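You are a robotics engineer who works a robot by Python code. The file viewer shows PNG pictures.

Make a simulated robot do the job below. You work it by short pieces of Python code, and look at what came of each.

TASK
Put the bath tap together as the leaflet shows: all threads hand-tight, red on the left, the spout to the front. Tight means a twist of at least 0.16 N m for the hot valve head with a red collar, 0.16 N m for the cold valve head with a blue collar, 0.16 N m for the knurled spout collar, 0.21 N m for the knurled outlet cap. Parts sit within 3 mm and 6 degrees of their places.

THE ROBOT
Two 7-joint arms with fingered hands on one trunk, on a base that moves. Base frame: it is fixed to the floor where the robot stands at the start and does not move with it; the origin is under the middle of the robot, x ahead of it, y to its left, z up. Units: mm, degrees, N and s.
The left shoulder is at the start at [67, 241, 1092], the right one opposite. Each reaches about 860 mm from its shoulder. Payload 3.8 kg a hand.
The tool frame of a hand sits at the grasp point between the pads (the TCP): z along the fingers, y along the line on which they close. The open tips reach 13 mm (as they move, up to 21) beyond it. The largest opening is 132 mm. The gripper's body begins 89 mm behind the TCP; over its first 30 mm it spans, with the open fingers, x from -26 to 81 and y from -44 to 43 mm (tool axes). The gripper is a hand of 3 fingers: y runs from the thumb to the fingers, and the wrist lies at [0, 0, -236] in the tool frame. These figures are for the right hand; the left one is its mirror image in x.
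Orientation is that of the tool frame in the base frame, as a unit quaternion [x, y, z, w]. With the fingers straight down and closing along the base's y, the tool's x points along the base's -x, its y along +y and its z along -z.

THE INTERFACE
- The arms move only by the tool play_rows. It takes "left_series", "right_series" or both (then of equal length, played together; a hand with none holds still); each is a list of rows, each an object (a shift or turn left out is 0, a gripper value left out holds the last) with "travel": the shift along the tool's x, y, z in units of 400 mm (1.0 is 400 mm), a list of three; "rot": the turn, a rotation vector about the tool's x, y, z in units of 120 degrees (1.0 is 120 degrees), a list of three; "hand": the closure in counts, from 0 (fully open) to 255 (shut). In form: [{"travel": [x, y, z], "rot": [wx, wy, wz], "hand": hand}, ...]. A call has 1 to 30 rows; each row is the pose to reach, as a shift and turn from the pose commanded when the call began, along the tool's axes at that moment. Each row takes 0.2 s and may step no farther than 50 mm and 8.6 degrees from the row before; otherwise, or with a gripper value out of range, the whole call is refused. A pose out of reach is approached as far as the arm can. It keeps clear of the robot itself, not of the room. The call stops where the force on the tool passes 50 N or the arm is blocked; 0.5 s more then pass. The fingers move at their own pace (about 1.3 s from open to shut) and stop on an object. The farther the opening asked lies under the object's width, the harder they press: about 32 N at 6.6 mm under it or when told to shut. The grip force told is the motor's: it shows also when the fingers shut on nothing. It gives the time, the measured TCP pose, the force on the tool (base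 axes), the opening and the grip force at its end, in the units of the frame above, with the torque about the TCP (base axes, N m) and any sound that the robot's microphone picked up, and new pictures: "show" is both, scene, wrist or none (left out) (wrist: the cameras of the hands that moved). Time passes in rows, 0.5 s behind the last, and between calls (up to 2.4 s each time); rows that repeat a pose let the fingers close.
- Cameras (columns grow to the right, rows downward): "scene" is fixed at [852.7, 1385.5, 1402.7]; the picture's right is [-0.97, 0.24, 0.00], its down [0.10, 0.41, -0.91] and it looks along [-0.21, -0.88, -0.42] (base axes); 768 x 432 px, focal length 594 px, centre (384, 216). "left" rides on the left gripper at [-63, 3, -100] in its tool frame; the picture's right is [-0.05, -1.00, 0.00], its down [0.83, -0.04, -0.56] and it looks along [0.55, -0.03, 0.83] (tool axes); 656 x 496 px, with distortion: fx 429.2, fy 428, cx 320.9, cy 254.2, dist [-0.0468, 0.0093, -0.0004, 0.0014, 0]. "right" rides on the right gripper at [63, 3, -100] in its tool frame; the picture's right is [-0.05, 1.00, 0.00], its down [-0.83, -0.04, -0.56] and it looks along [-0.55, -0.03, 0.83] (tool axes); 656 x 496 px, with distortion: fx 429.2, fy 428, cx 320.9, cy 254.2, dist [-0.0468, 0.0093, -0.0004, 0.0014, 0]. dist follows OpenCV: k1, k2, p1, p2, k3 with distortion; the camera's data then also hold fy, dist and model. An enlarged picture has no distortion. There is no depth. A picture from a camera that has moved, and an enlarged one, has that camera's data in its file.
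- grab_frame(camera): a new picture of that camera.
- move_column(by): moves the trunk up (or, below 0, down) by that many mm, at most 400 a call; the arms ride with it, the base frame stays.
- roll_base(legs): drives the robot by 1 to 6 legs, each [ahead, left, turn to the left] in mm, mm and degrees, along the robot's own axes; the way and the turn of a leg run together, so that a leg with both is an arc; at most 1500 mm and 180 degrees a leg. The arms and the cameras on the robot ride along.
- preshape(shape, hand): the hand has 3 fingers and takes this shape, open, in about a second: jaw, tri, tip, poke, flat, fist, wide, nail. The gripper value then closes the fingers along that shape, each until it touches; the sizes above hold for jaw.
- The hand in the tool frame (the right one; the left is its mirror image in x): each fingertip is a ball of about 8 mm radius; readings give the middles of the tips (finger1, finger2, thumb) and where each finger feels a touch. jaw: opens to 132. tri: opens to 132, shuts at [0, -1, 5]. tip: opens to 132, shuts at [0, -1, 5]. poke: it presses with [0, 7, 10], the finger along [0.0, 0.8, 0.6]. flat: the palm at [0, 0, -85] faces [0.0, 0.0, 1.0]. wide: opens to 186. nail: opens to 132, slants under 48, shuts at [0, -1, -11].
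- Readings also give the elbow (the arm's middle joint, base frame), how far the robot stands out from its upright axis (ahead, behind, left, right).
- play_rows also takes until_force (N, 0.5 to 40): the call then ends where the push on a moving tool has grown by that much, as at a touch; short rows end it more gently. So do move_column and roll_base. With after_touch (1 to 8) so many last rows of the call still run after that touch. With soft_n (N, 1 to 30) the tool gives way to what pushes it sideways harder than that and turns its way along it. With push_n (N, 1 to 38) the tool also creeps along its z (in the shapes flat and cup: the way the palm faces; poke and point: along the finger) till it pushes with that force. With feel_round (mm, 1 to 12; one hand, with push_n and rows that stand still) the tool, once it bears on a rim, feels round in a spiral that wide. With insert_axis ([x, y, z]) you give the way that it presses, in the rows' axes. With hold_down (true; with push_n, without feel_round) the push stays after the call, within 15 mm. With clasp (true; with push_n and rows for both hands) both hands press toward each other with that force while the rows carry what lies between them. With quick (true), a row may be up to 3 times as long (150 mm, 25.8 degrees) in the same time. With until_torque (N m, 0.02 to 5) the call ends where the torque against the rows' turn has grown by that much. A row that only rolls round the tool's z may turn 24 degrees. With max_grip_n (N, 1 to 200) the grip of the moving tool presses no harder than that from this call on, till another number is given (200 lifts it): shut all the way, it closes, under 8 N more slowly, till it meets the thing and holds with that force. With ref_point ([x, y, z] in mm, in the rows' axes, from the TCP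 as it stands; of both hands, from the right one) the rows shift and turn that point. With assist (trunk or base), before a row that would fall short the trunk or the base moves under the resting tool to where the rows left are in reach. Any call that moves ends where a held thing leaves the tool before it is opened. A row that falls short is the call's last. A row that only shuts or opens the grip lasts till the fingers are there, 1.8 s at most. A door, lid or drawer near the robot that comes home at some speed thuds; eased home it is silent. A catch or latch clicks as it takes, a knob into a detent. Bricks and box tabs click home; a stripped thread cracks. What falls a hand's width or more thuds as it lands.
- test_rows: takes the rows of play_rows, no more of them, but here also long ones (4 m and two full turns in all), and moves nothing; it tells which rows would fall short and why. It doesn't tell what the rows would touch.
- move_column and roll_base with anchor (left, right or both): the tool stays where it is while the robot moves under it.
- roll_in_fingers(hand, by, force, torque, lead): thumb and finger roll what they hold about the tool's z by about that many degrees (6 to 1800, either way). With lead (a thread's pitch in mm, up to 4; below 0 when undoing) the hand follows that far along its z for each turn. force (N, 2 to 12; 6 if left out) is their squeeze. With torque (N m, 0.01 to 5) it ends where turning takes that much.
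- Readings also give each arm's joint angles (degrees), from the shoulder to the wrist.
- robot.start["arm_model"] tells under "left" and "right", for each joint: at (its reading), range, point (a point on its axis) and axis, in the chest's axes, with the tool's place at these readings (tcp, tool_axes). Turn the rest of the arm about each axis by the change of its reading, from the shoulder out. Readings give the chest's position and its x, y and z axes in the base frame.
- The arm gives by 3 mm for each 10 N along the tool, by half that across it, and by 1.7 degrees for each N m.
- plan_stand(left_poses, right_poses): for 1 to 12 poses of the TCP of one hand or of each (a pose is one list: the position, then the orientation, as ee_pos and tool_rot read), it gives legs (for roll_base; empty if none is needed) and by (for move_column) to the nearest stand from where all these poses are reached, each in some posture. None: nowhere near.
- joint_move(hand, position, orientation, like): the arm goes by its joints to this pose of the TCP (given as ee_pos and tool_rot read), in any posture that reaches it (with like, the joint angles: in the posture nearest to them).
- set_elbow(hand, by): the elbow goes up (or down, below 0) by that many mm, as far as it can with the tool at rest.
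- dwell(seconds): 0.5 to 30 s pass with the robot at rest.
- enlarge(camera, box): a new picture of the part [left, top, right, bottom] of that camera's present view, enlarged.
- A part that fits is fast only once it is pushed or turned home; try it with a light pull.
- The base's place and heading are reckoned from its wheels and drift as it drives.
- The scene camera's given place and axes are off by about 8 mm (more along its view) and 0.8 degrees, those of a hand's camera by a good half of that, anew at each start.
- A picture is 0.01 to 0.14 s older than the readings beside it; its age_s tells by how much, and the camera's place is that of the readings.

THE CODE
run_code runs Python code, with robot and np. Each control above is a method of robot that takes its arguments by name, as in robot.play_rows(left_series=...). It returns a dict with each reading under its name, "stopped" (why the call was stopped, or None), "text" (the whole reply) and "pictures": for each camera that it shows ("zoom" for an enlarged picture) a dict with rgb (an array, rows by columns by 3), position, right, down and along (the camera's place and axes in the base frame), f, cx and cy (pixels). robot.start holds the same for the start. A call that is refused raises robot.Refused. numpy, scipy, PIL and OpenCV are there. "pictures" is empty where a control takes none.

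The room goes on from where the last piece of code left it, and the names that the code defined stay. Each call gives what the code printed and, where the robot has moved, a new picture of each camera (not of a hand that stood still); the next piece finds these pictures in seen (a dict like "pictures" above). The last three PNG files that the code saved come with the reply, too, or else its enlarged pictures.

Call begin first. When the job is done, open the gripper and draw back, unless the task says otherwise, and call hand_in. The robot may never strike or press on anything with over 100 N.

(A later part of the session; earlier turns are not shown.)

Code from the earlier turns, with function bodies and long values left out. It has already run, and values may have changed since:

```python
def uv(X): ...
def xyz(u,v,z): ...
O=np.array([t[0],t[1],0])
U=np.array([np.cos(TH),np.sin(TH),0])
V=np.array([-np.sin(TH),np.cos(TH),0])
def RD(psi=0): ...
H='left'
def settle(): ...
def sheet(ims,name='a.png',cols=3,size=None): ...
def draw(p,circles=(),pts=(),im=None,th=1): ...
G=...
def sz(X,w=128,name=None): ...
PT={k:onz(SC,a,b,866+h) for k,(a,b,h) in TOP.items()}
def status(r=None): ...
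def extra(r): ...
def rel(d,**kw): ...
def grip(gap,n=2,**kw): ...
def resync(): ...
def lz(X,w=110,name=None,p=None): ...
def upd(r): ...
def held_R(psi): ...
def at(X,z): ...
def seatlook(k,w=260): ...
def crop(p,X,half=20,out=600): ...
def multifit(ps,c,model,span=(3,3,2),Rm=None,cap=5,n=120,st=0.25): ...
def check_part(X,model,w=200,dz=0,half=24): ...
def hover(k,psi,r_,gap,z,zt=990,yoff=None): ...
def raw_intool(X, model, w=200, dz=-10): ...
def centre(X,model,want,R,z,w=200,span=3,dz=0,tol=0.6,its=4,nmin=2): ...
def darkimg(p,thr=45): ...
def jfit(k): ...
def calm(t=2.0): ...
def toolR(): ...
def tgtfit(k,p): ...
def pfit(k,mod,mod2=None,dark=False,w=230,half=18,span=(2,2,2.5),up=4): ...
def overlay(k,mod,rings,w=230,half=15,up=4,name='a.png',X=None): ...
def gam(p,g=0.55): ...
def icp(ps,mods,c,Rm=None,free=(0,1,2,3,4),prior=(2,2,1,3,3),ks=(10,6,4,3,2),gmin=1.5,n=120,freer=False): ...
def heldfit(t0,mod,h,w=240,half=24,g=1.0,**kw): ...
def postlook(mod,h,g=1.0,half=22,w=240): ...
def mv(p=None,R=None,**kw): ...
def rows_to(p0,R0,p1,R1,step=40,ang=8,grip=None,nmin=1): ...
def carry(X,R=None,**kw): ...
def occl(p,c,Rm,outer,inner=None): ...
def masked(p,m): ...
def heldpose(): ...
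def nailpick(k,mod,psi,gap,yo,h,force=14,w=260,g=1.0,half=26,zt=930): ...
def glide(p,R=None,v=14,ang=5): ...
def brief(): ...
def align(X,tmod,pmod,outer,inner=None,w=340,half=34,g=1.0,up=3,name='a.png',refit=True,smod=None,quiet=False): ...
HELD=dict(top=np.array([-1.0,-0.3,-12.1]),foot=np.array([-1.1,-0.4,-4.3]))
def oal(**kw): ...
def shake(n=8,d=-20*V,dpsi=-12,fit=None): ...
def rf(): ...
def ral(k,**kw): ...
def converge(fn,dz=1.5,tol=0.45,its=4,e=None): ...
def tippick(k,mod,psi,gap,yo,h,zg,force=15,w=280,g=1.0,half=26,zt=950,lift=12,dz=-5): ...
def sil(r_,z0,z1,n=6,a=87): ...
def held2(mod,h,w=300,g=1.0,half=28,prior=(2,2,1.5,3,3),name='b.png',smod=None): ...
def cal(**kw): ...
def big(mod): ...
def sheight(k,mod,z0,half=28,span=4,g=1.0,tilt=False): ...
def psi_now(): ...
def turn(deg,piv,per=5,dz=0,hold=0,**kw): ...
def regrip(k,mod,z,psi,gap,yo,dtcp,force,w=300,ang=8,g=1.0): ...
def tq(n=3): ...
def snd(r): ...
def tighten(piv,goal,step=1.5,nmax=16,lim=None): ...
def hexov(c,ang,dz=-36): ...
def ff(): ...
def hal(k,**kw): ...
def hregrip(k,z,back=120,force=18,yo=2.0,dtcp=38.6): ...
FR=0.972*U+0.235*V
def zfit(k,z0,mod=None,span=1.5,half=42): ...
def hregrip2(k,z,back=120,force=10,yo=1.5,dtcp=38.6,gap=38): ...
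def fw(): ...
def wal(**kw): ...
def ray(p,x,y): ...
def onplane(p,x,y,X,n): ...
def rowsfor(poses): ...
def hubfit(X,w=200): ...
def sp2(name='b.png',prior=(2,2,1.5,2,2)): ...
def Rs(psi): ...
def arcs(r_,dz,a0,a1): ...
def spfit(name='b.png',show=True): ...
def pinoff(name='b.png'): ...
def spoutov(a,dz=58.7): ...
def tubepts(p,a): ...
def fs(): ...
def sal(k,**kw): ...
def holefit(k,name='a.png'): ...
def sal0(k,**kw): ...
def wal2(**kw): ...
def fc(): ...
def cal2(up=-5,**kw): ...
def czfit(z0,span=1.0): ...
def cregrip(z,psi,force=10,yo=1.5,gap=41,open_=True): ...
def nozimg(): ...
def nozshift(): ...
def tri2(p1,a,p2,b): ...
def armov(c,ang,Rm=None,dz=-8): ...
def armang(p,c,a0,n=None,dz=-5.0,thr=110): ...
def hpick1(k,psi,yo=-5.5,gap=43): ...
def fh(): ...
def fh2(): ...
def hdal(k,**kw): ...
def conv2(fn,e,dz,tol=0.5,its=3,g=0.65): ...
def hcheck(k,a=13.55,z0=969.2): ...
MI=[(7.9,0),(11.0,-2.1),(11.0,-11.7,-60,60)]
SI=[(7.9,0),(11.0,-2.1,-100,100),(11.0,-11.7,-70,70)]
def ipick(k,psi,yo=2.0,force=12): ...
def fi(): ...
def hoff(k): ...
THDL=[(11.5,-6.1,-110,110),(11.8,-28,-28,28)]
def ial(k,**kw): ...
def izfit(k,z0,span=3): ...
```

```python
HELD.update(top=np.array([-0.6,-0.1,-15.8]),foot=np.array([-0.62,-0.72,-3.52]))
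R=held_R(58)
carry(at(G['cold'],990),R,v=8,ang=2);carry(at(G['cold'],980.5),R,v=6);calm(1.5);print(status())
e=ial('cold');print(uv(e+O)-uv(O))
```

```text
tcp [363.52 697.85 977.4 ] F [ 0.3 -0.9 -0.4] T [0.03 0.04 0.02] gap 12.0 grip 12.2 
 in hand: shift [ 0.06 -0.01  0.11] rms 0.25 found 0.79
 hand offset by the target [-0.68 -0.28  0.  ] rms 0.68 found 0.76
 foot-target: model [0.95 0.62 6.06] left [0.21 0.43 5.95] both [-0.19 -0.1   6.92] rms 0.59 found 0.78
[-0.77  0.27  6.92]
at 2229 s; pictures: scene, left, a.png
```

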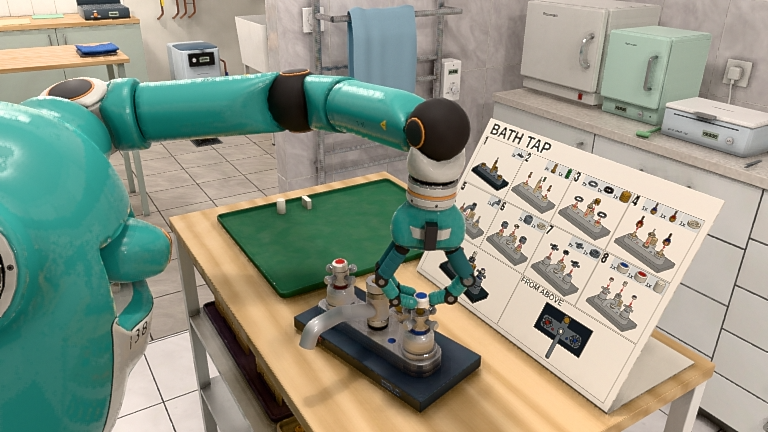

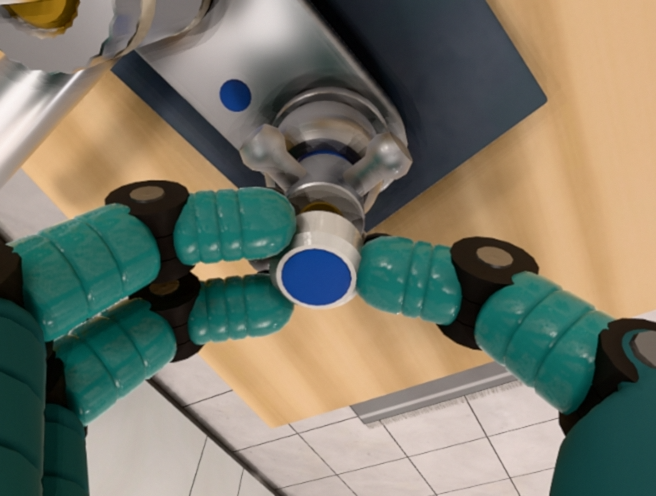

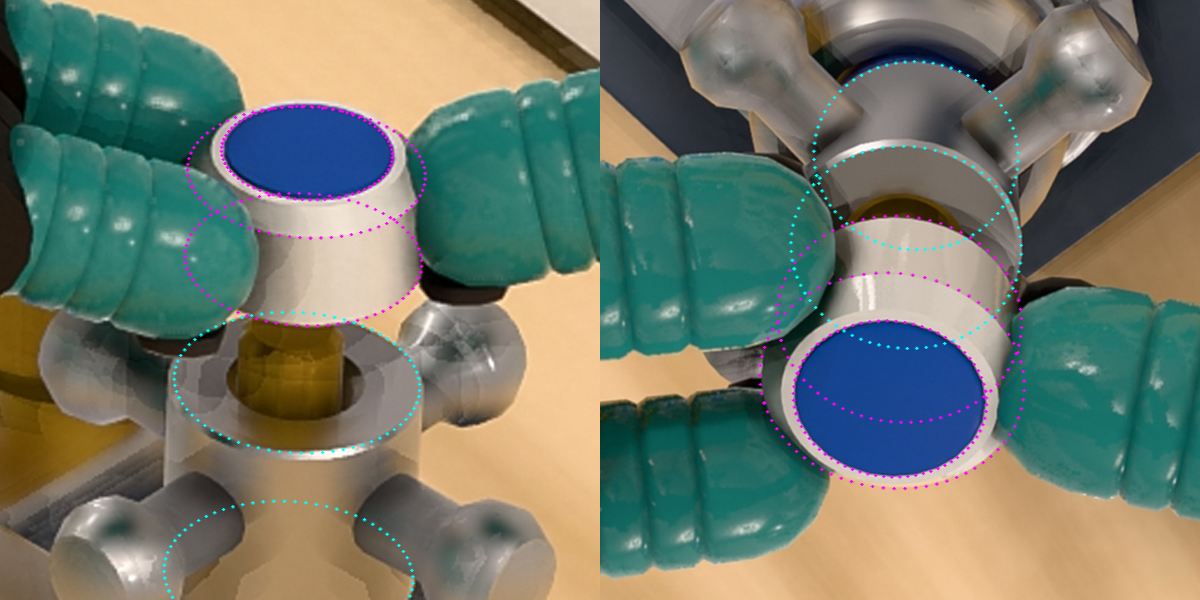

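```python
e=conv2(lambda:ial('cold',quiet=True),e,2.5,tol=0.35,its=4,g=0.6);print(uv(e+O)-uv(O),status())
```

```text
foot-target: model [1.4  0.06 1.3 ] left [0.41 0.7  1.24] both [0.35 0.62 1.39] rms 0.44 found 0.57
 foot-target: model [ 1.32 -0.56  2.52] left [0.26 0.66 2.43] both [-0.29 -0.11  3.85] rms 0.73 found 0.77
 foot-target: model [ 1.76 -1.03  1.44] left [0.71 0.26 1.36] both [0.63 0.13 1.59] rms 0.51 found 0.59
 foot-target: model [ 1.38 -1.49  2.23] left [ 0.01 -0.92  2.12] both [-0.24 -1.37  2.87] rms 0.49 found 0.77
[-0.83 -1.01  2.87] tcp [363.27 695.51 972.8 ] F [-0.8 -0.3 -0.7] T [-0.01 -0.01  0.  ] gap 12.0 grip 11.9
at 2233 s; pictures: scene, left, a.png
```

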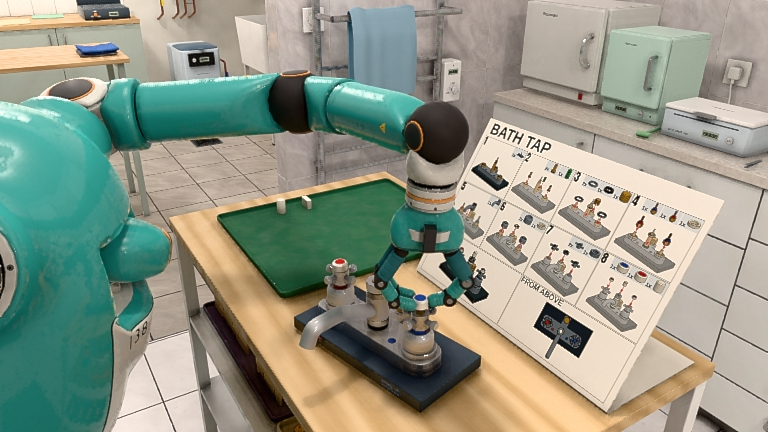

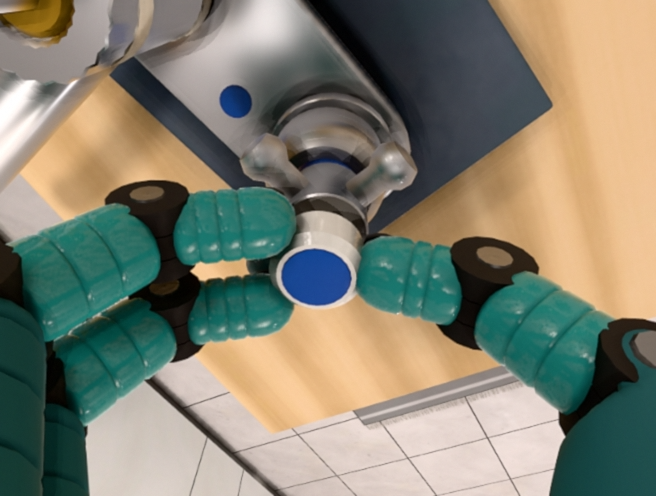

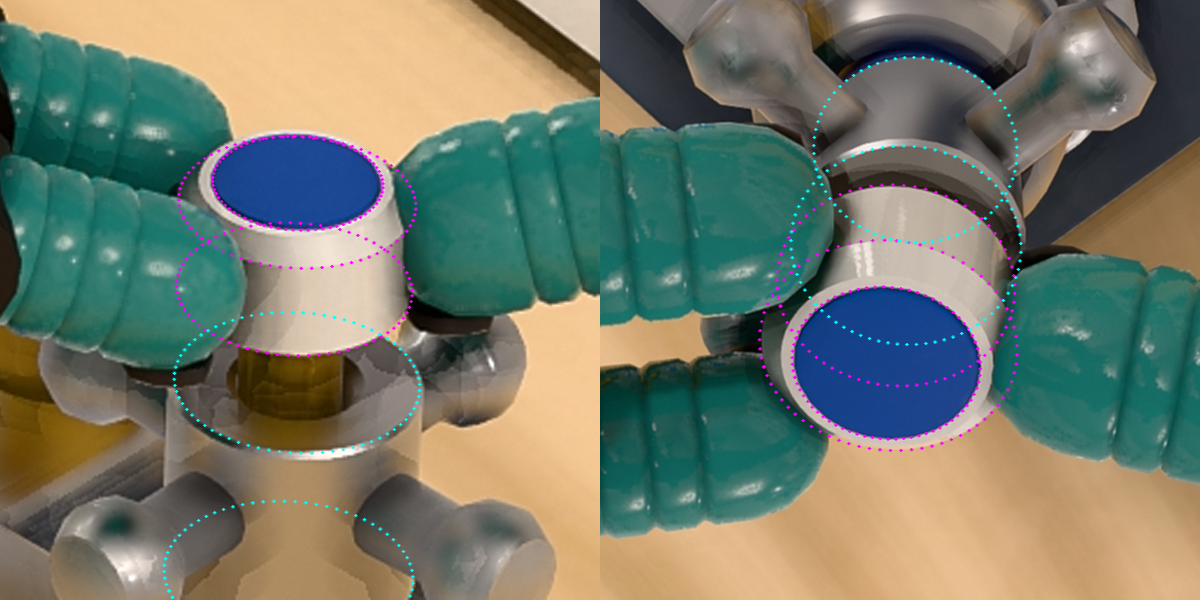

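```python
print(SI,MI,THDL)
rel(0.5*U+0.55*V+[0,0,-0.5]);settle()
e=ial('cold',quiet=True);print(uv(e+O)-uv(O),status())
```

```text
[(7.9, 0), (11.0, -2.1, -100, 100), (11.0, -11.7, -70, 70)] [(7.9, 0), (11.0, -2.1), (11.0, -11.7, -60, 60)] [(11.5, -6.1, -110, 110), (11.8, -28, -28, 28)]
 foot-target: model [ 1.96 -0.79  1.8 ] left [ 1.69 -0.13  1.72] both [ 1.37 -0.74  2.71] rms 0.57 found 0.77
[ 0.79 -0.37  2.71] tcp [365.1  697.54 973.5 ] F [ 0.   0.2 -0.5] T [-0.03 -0.04 -0.01] gap 12.0 grip 12.3
at 2234 s; pictures: scene, a.png
```

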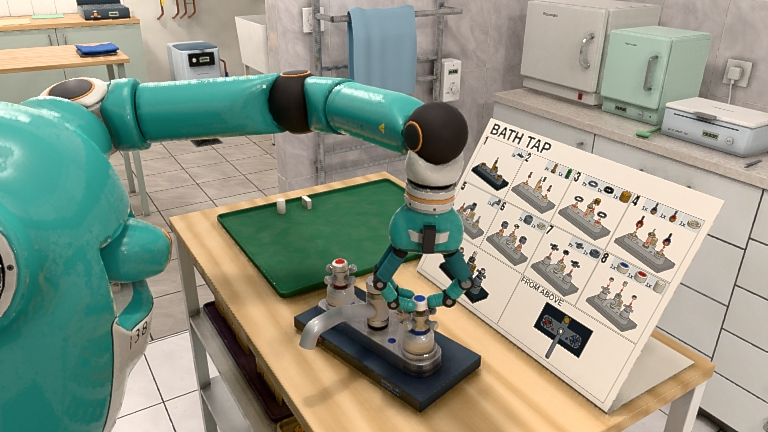

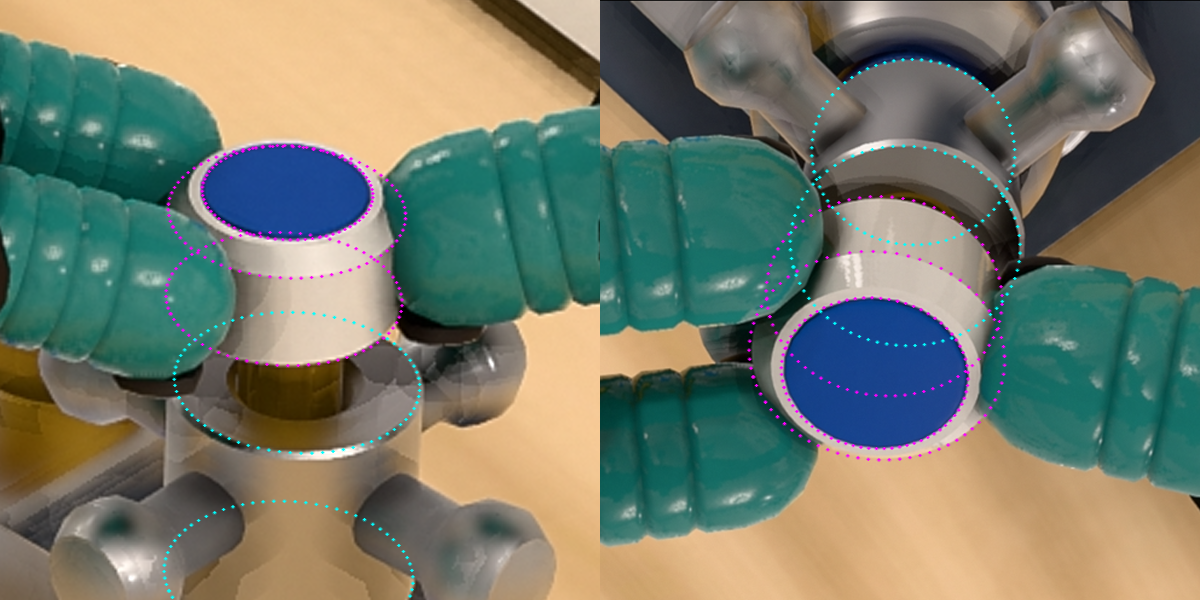

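```python
rel(-0.5*U+0.05*V+[0,0,-0.5]);settle()
e=ial('cold',quiet=True);print(uv(e+O)-uv(O),status())
if np.linalg.norm(e[:2])<0.6:
    r=rel([0,0,-11],step=0.8,until_force=2.5);print(status());brief()
    z,im=izfit('cold',983,span=5);sheet([im],'c.png',1)
```

```text
foot-target: model [ 1.23 -0.85  1.19] left [ 0.13 -0.67  1.15] both [-0.06 -1.04  1.75] rms 0.47 found 0.78
[-0.64 -0.67  1.75] tcp [363.33 696.64 972.3 ] F [-0.7  0.4  0.2] T [ 0.03  0.01 -0.01] gap 12.0 grip 12.2
at 2235 s; pictures: scene, a.png
```

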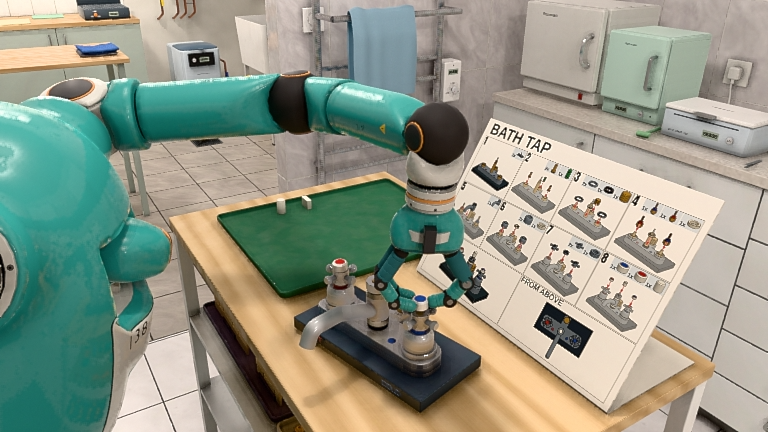

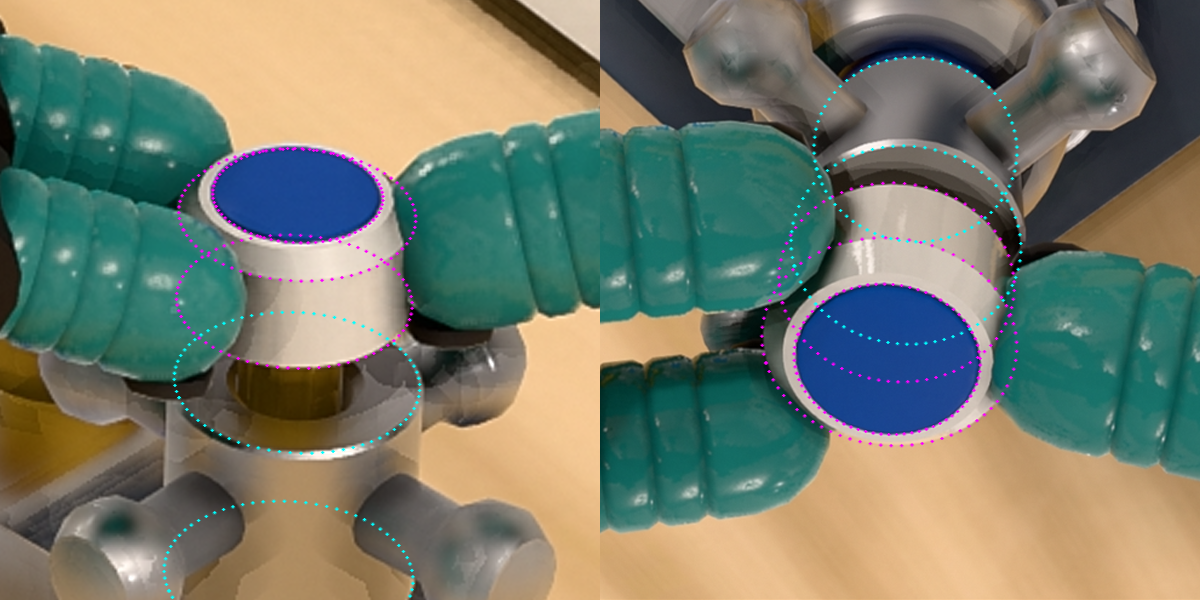

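```python
rel(0.2*U+0.3*V);settle()
e=ial('cold',quiet=True);print(uv(e+O)-uv(O),status())
r=rel([0,0,-10],step=0.8,until_force=2.5);print(status());brief()
z,im=izfit('cold',984,span=5);sheet([im],'c.png',1)
```

```text
foot-target: model [ 1.39 -0.6   1.22] left [ 0.37 -0.19  1.17] both [ 0.08 -0.78  2.12] rms 0.60 found 0.77
[-0.5  -0.41  2.12] tcp [364.66 697.16 972.8 ] F [ 0.7 -0.3 -0.3] T [-0.03  0.   -0.03] gap 12.0 grip 11.6 
tcp [363.68 696.42 963.7 ] F [ 0.  -0.1  1.6] T [0.01 0.04 0.01] gap 12.5 grip 11.9 STOP: stopped in row 13 (left hand): the force on the tool changed by as much as was asked; the commanded pose now lies on the row's line, as far along as the tool got
t 2240 gap 12.5 grip 11.9 [[-11.9, 12.6, -10.5], [12.0, 13.1, -11.5], [0.6, -16.0, -11.5]] [[-7.1, 7.0, -6.6], [7.0, 7.0, -5.6], [-1.8, -11.0, -11.0]]
 button top z 981.86 rms 0.95 found 0.74
at 2240 s; pictures: scene, left, a.png, c.png
```

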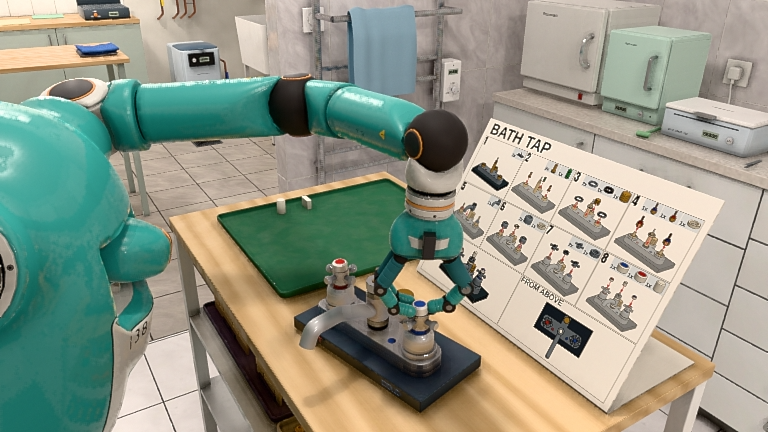

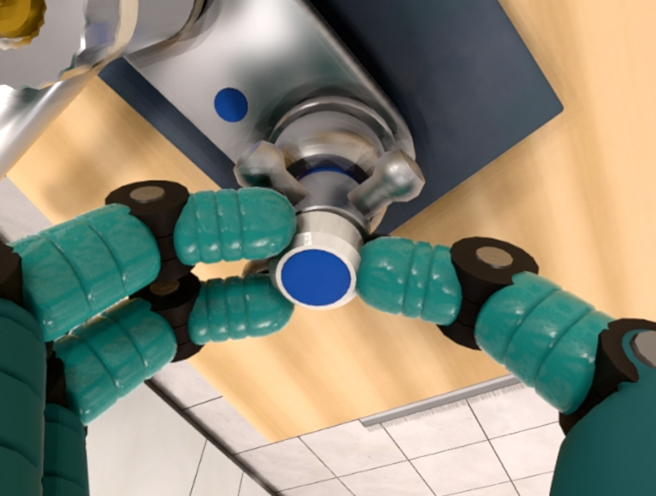

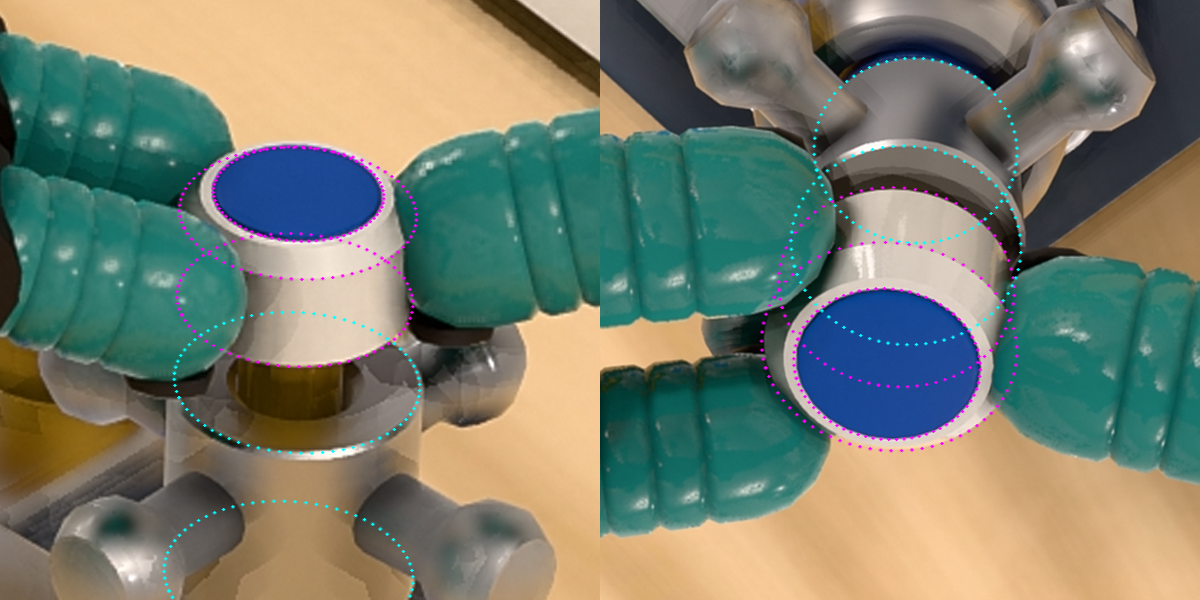

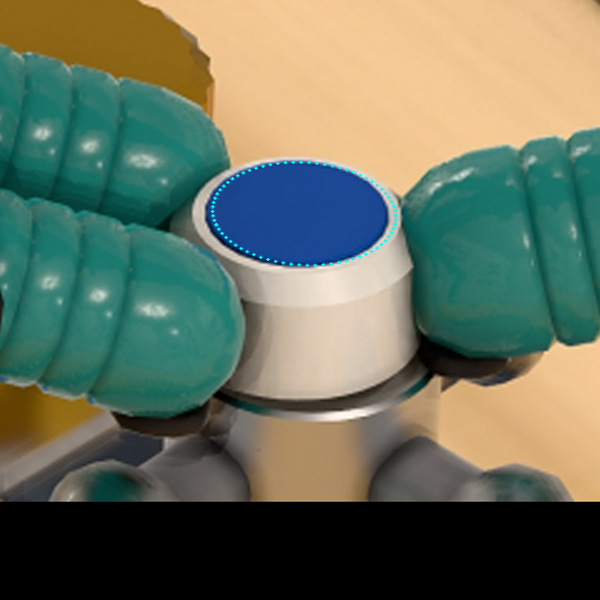

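```python
r=mv(nmin=4,hold=0,push_n=6);print(status(),extra(r)[:1])
r=mv(nmin=4,hold=0,push_n=10);print(status(),extra(r)[:1])
z,im0=izfit('cold',981.5)
resync()
r=grip(27,2);print(status())
z,im1=izfit('cold',981.5)
sheet([im0,im1],'c.png',2,size=(600,600))
```

```text
tcp [363.78 696.39 963.2 ] F [-2.   0.1  6.2] T [-0.02  0.06 -0.02] gap 12.7 grip 12.4  ['left_mean force: [-1.45, 0.08, 4.69]']
tcp [365.86 696.66 964.3 ] F [-1.1  0.  10.2] T [0.   0.01 0.01] gap 13.5 grip 11.8  ['left_mean force: [-1.39, -0.01, 8.34]']
 button top z 981.64 rms 0.91 found 0.67
tcp [365.77 696.69 964.1 ] F [ 0.  -0.4  0.1] T [0.   0.01 0.01] gap 26.7 grip 0.0 
 button top z 981.35 rms 0.88 found 0.81
at 2243 s; pictures: scene, left, c.png
```

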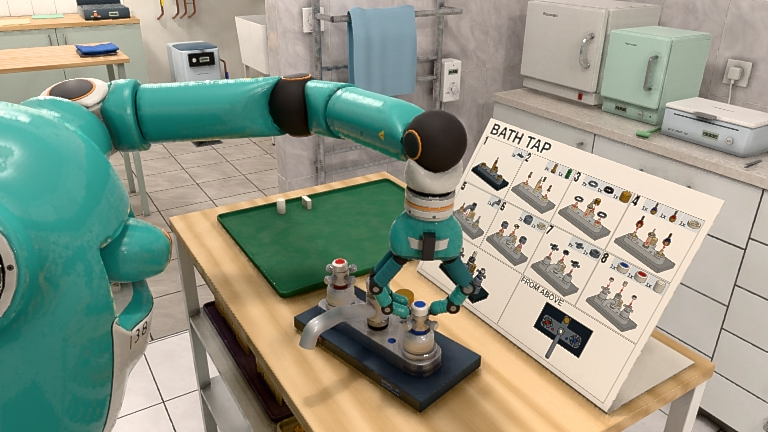

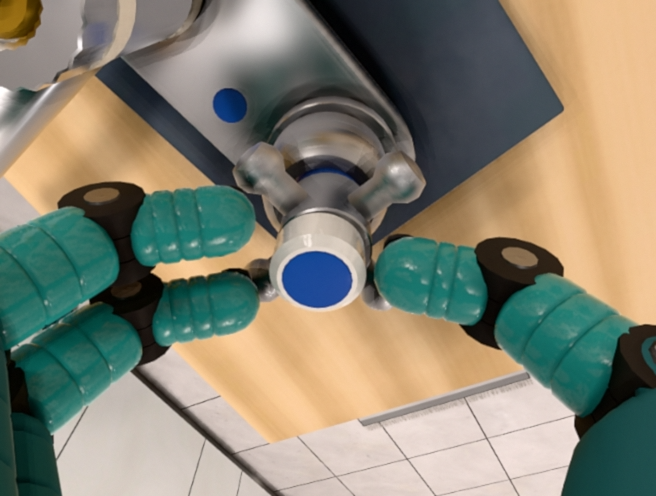

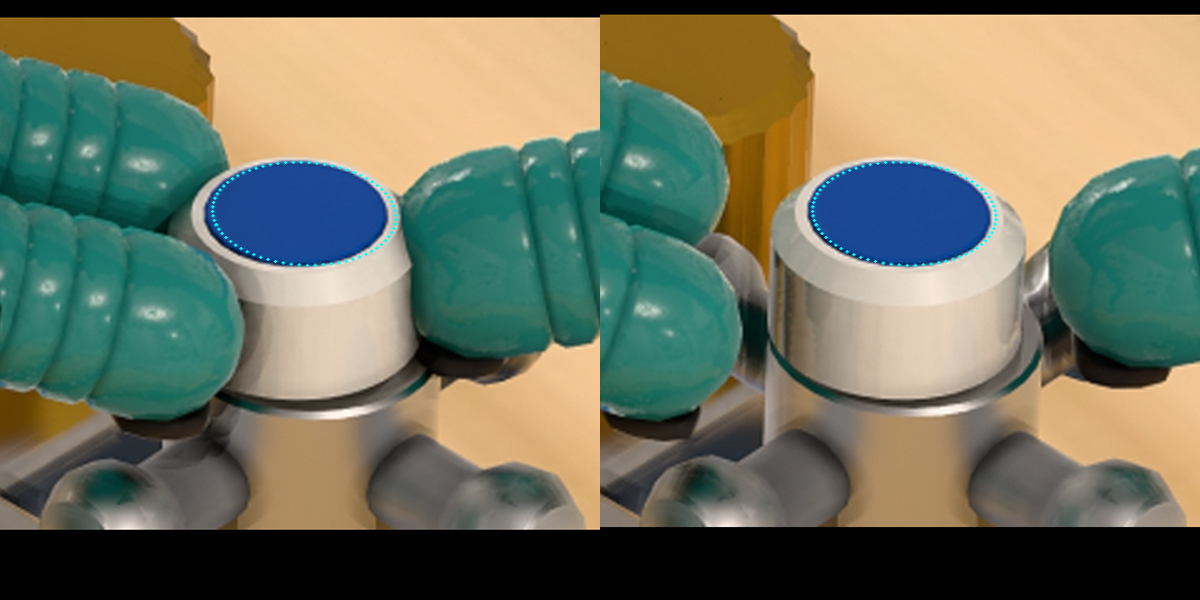

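```python
grip(31,1)
r=rel([0,0,48],step=4);print(status());calm(1)
z,im1=izfit('cold',981.3)
c,im2=hcheck('cold')
sheet([im1,im2],'c.png',2,size=(600,600))
glide(at(G['cold']+55*FR,1012),RD(58),v=18);glide(at(G['cold']+55*FR,1012),RD(13.6),v=18,ang=6)
glide(at(G['hot']+55*FR,1012),v=25);glide(xyz(425,470,1012),v=25);glide(xyz(300,330,980),RD(55),v=30,ang=6)
print(status())
```

```text
tcp [ 364.31  697.69 1006.1 ] F [ 0.9  0.2 -0.4] T [0.01 0.01 0.02] gap 29.1 grip 0.0 
 button top z 981.34 rms 0.87 found 0.78
 handle top z 969.30 rms 0.75 found 0.72
tcp [298.7  328.57 978.5 ] F [ 0.4 -0.2  0. ] T [0.   0.   0.01] gap 29.1 grip 0.1
at 2258 s; pictures: scene, left, c.png
```

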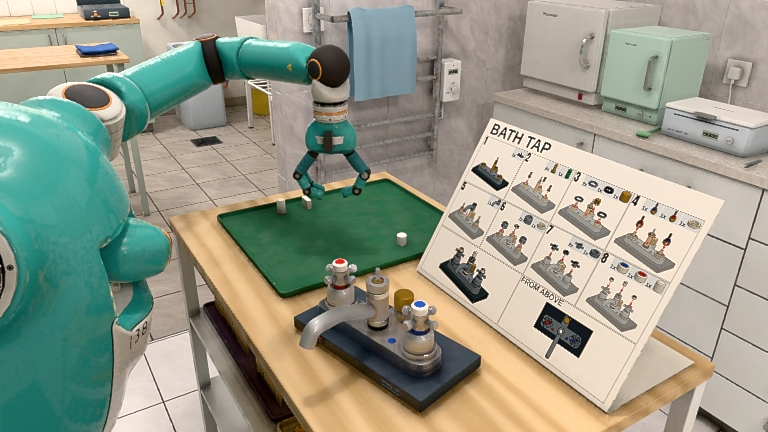

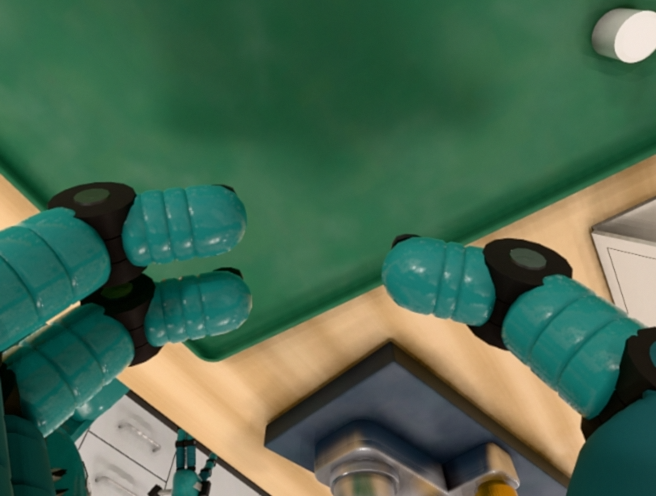

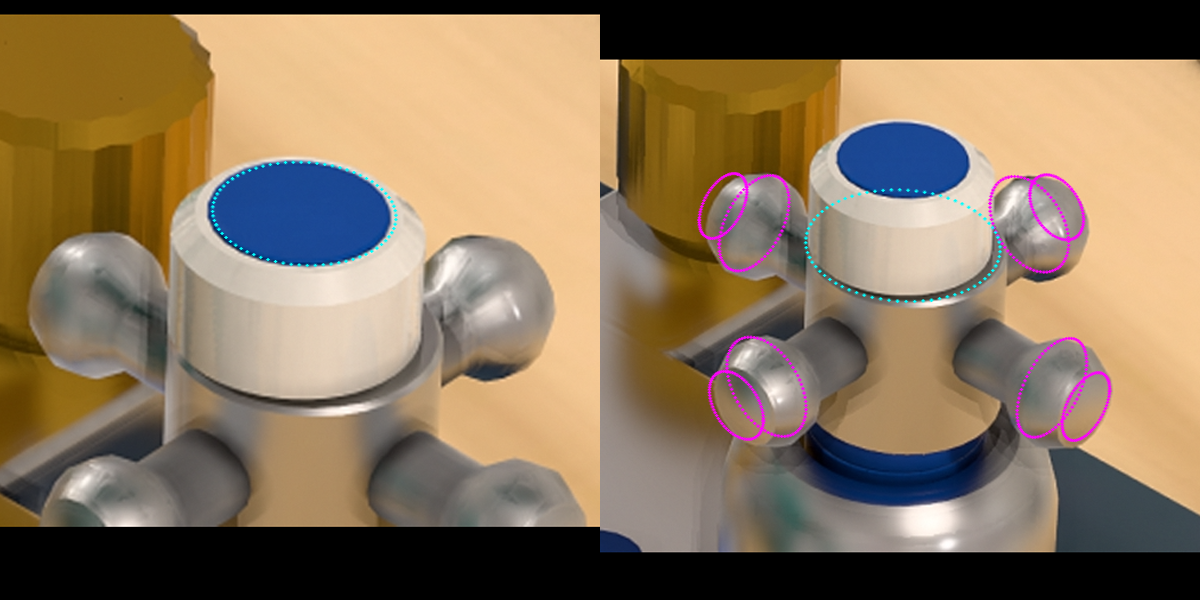

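```python
r=robot.preshape(shape='tip',hand=H);upd(r);print(status())
grip(40,2);print(status())
R=RD(55)
glide(at(PT['knob'],960)-R.apply([0,2,0]),R,v=30,ang=8);glide(at(PT['knob'],915)-R.apply([0,2,0]),R,v=20);calm(1.5)
X=PT['knob']
p=lz(X-[0,0,8],200);s_=sz(X-[0,0,8],w=50)
MK=[(8.0,0),(10,-2),(10,-19.3,-60,60)]
ov=[(X+[0,0,m[1]],m[0]) for m in MK]
sheet([draw(crop(p,X-[0,0,8],20),ov),draw(crop(s_,X-[0,0,8],20),ov)],'c.png',2,size=(600,600));print(status())
```

```text
tcp [299.04 328.98 978.7 ] F [-0.9 -0.3 -0.3] T [ 0.03 -0.01  0.  ] gap 128.5 grip 0.0 
tcp [299.01 328.89 978.6 ] F [-0.7  0.1  0.4] T [0.02 0.02 0.01] gap 40.1 grip 0.1 
tcp [167.14 367.05 913.8 ] F [-0.3  1.3  0.2] T [-0.02  0.    0.02] gap 40.0 grip 0.1
at 2266 s; pictures: scene, left, c.png
```

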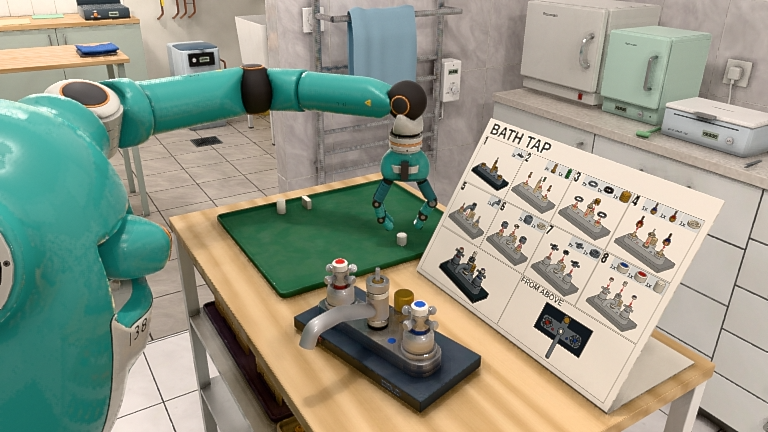

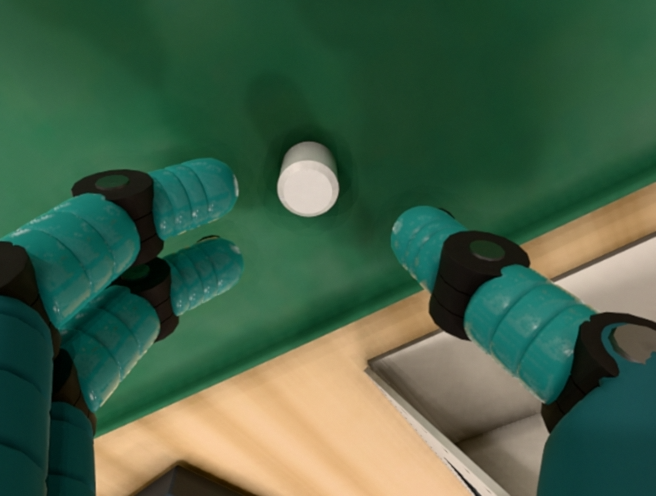

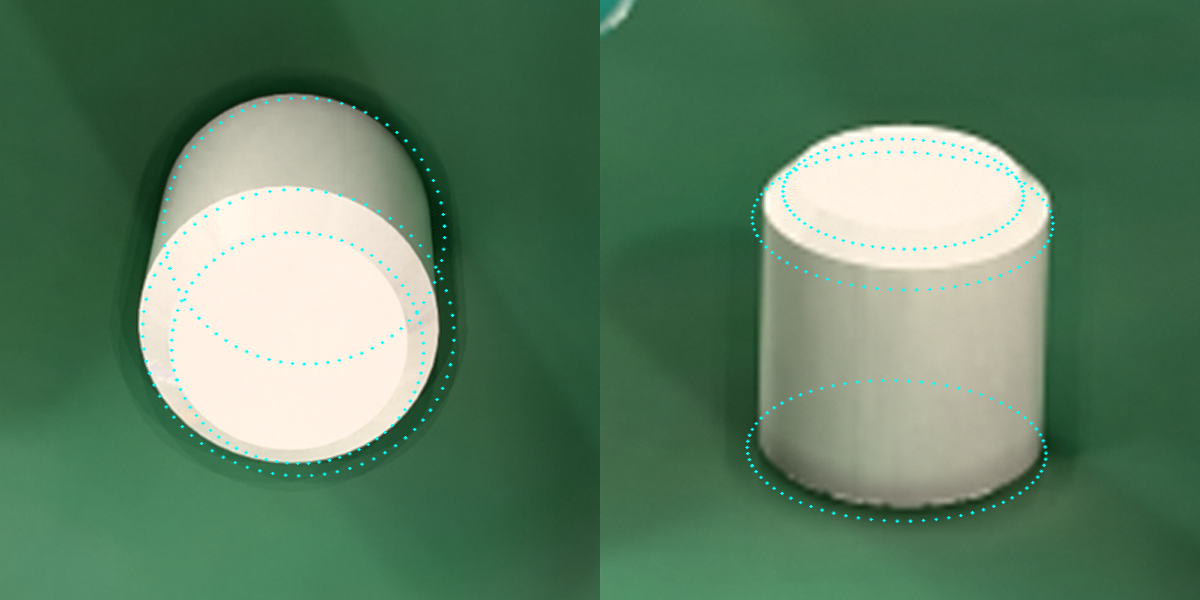

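```python
best=[]
for h in [18.5,19,19.5,20,20.5]:
    for ch in [1.8,2.0,2.3]:
        m=[(7.5,0),(9.5,-ch),(9.5,-h,-60,60)]
        c,Rm,rms,fr=icp([p,s_],[m,m],X+[0,0,0.8],None,free=(0,1,2),prior=(2,2,2,1,1),ks=(10,8,6,4,3,2))
        print(h,ch,uv(c),'%.2f %.2f'%(rms,fr))
```

```text
18.5 1.8 [168.14 365.38 885.77] 0.59 0.67
18.5 2.0 [168.41 364.32 885.62] 0.67 0.76
18.5 2.3 [168.42 364.35 885.71] 0.66 0.72
19 1.8 [168.16 365.4  885.74] 0.64 0.65
19 2.0 [168.41 364.32 885.58] 0.64 0.78
19 2.3 [168.42 364.34 885.69] 0.68 0.75
19.5 1.8 [168.16 365.4  885.73] 0.60 0.69
19.5 2.0 [168.44 364.37 885.5 ] 0.62 0.77
19.5 2.3 [168.45 364.39 885.57] 0.67 0.75
20 1.8 [168.41 364.34 885.52] 0.64 0.76
20 2.0 [168.44 364.38 885.56] 0.61 0.78
20 2.3 [168.46 364.41 885.63] 0.61 0.76
20.5 1.8 [168.34 364.22 885.78] 0.69 0.70
20.5 2.0 [168.38 364.29 885.76] 0.71 0.72
20.5 2.3 [168.41 364.35 885.84] 0.72 0.76
at 2266 s; pictures: none, as the robot has not moved
```

```python
hK=20.0;MK=[(7.5,0),(9.5,-2),(9.5,-20,-60,60)];SK=[(7.5,0,90,270),(9.5,-2,-100,100),(9.5,-20,-70,70)]
PT['knob']=xyz(168.4,364.6,885.5)
im,ov=tippick('knob',MK,55,34,2.0,hK,882.0,force=12,w=220,half=22,zt=905,lift=12,dz=-6)
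def fk(**kw):
    t,f=held2(MK,hK,w=240,half=24,smod=SK,prior=(2,2,1.5,3,3),**kw);HELD.update(top=t,foot=f)
fk()
```

```text
seen [168.75 365.56 885.5 ] score 0.73 in tool [ 1.04  3.01 18.88]
 seen [169.03 365.66 885.5 ] score 0.76 in tool [ 0.33  1.97 16.12]
tcp [166.71 365.09 881.  ] F [0.1 0.4 0.9] T [ 0.01 -0.01  0.  ] gap 35.1 grip 0.1 
 seen [168.8  365.64 885.5 ] score 0.72 in tool [ 0.39  1.92 -4.03]
tcp [166.74 365.18 881.1 ] F [0.  0.2 0.6] T [ 0.02 -0.01 -0.03] gap 10.5 grip 9.4 
t 2274 gap 10.5 grip 9.4 [[-11.8, 13.4, 4.6], [12.0, 13.4, 6.7], [-0.6, -12.9, 3.8]] [[-5.5, 9.7, 5.1], [7.7, 8.6, 4.9], [0.1, -5.9, 4.3]]
tcp [166.57 366.92 893.2 ] F [0.5 0.5 0.1] T [-0.03  0.   -0.02] gap 9.5 grip 12.0 
t 2276 gap 9.5 grip 12.0 [[-12.5, 13.0, 4.6], [12.7, 12.6, 4.7], [0.4, -12.7, 3.4]] [[-6.8, 8.8, 5.8], [7.9, 9.1, 5.0], [0.0, -5.5, 4.0]]
held top [ 0.38  3.59 -4.7 ] foot [-0.1   3.35 15.29] lean 1.5 rms 0.40 found 0.73
held2 top [ 0.18  3.59 -5.09] foot [-0.33  3.44 14.9 ] world lean [1.18 0.86] rms 0.56 found 0.69
at 2276 s; pictures: scene, left, b.png
```

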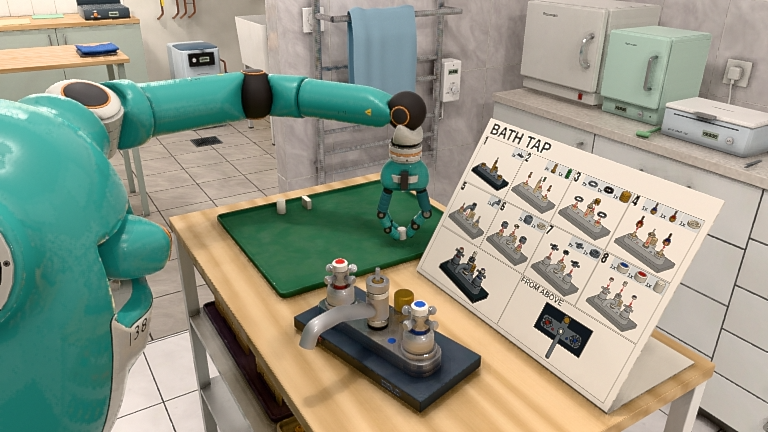

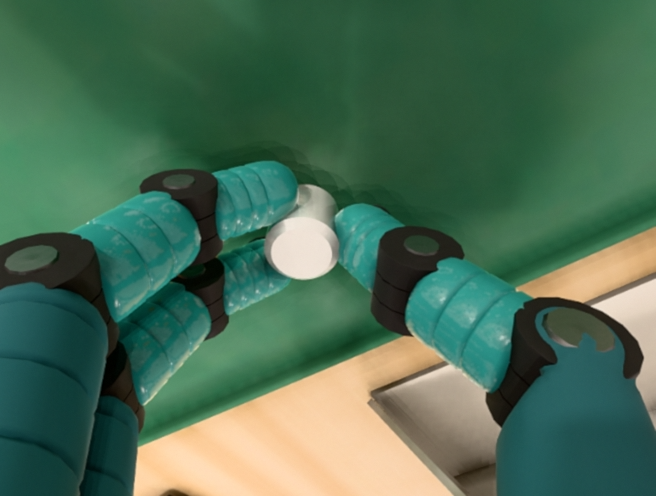

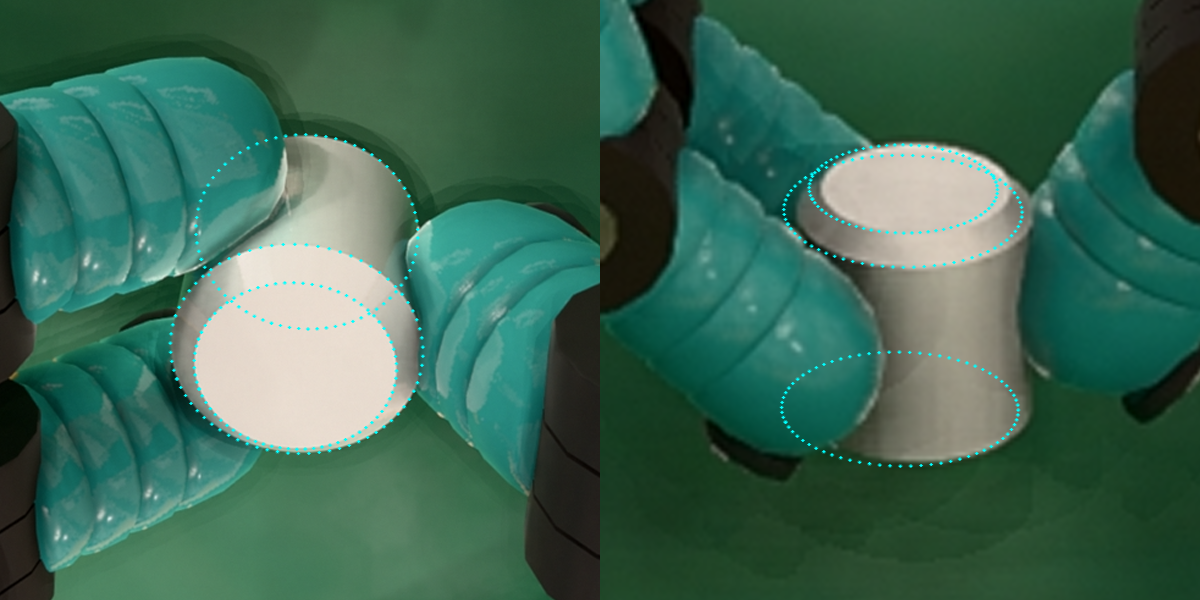

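```python
shake(n=8,d=15*U-10*V,dpsi=-10,fit=fk);print(status())
```

```text
t 2277 gap 10.2 grip 11.8 [[-12.4, 13.2, 4.2], [12.7, 12.6, 4.7], [0.4, -12.7, 3.4]] [[-6.2, 8.4, 5.7], [8.0, 8.4, 5.3], [-0.4, -6.2, 4.1]]
t 2278 gap 10.3 grip 11.8 [[-12.4, 13.2, 4.2], [12.7, 12.6, 4.7], [0.4, -12.7, 3.4]] [[-7.6, 8.4, 3.6], [7.8, 8.9, 4.7], [0.5, -4.8, 4.3]]
held2 top [ 0.51  3.45 -4.88] foot [-0.11  3.17 15.11] world lean [1.7 0.9] rms 0.43 found 0.72
t 2280 gap 9.9 grip 12.1 [[-12.2, 12.4, 4.1], [12.7, 12.6, 4.7], [0.4, -12.7, 3.4]] [[-7.2, 9.5, 4.2], [7.5, 9.3, 5.6], [0.1, -6.3, 4.0]]
t 2281 gap 9.5 grip 12.5 [[-12.2, 12.4, 4.1], [12.7, 12.6, 4.7], [-0.4, -13.1, 4.0]] [[-7.0, 7.7, 4.5], [7.9, 9.2, 4.5], [0.1, -6.7, 5.5]]
held2 top [ 0.25  2.79 -5.17] foot [-0.46  3.21 14.81] world lean [0.13 2.29] rms 0.49 found 0.69
t 2282 gap 9.5 grip 11.8 [[-12.2, 12.4, 4.1], [12.7, 12.6, 4.7], [-0.4, -13.1, 4.0]] [[-7.5, 7.8, 3.8], [7.4, 8.6, 5.6], [0.2, -7.1, 4.9]]
t 2283 gap 9.5 grip 12.2 [[-12.2, 12.4, 4.1], [12.7, 12.6, 4.7], [-0.4, -13.1, 4.0]] [[-6.9, 8.0, 3.7], [8.2, 8.5, 3.9], [0.1, -7.4, 4.2]]
held2 top [ 0.7   2.8  -4.41] foot [ 0.01  3.03 15.58] world lean [0.53 1.94] rms 0.54 found 0.69
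t 2284 gap 9.6 grip 12.0 [[-12.2, 12.4, 4.1], [12.2, 12.3, 4.5], [-0.4, -13.1, 4.0]] [[-7.2, 7.3, 3.7], [8.0, 7.8, 4.5], [-0.4, -7.5, 5.5]]
t 2286 gap 9.6 grip 12.2 [[-12.2, 12.4, 4.1], [12.2, 12.3, 4.5], [-0.4, -13.1, 4.0]] [[-7.3, 7.8, 4.6], [8.4, 7.8, 5.5], [0.0, -6.8, 4.7]]
held2 top [ 0.11  2.41 -5.01] foot [-0.16  3.14 14.98] world lean [-1.34  1.75] rms 0.41 found 0.68
tcp [165.37 366.79 893.  ] F [-0.4 -0.1  0.4] T [ 0.   -0.02  0.01] gap 9.6 grip 12.2
at 2286 s; pictures: scene, b.png
```

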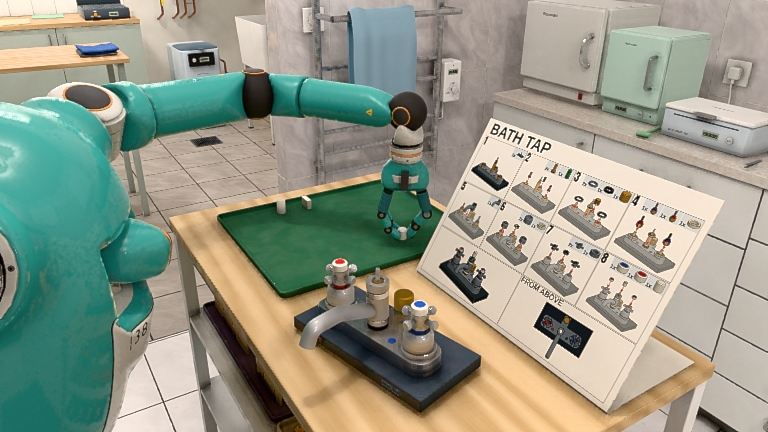

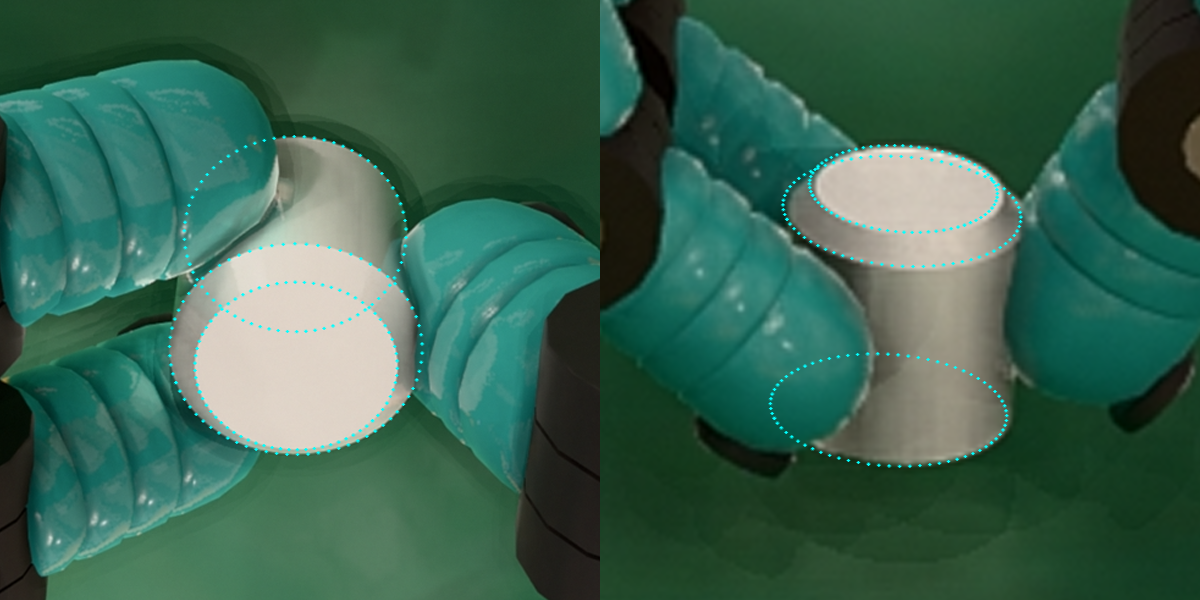

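```python
carry(xyz(260,355,882),v=14);brief();fk()
carry(xyz(350,350,882),v=14);brief();fk()
for i in range(3):
    calm(3);brief();fk()
```

```text
t 2288 gap 9.6 grip 12.1 [[-12.2, 12.4, 4.1], [12.2, 12.3, 4.5], [-0.4, -13.1, 4.0]] [[-7.1, 7.7, 4.5], [7.9, 7.7, 4.8], [0.1, -6.7, 4.2]]
held2 top [ 0.08  2.37 -5.01] foot [-0.14  3.11 14.98] world lean [-1.46  1.7 ] rms 0.39 found 0.69
t 2290 gap 9.4 grip 12.2 [[-11.6, 12.1, 5.4], [12.2, 12.3, 4.5], [-0.4, -13.1, 4.0]] [[-6.9, 7.8, 4.7], [8.0, 8.0, 4.0], [0.0, -7.3, 4.9]]
held2 top [-0.47  2.42 -5.63] foot [-0.61  3.34 14.35] world lean [-2.05  1.86] rms 0.47 found 0.66
t 2293 gap 9.7 grip 11.8 [[-11.6, 12.1, 4.1], [12.2, 12.3, 4.5], [-0.4, -13.1, 4.0]] [[-6.7, 7.8, 3.2], [8.4, 8.5, 4.5], [0.0, -7.2, 6.0]]
held2 top [-0.28  2.31 -5.61] foot [-0.58  3.33 14.36] world lean [-2.06  2.43] rms 0.51 found 0.67
t 2296 gap 9.7 grip 11.5 [[-11.6, 12.1, 4.1], [12.2, 12.3, 4.5], [-0.4, -13.1, 4.0]] [[-6.4, 7.7, 4.6], [7.7, 8.1, 5.2], [-0.3, -6.5, 4.8]]
held2 top [-0.26  2.31 -5.59] foot [-0.55  3.32 14.38] world lean [-2.06  2.41] rms 0.52 found 0.66
t 2299 gap 9.8 grip 12.7 [[-11.6, 12.1, 4.1], [12.2, 12.3, 4.5], [-0.4, -13.1, 4.0]] [[-6.8, 8.6, 3.9], [7.8, 7.5, 4.8], [0.0, -6.8, 4.2]]
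held2 top [-0.26  2.32 -5.59] foot [-0.55  3.33 14.39] world lean [-2.06  2.42] rms 0.50 found 0.66
at 2299 s; pictures: scene, left, b.png
```

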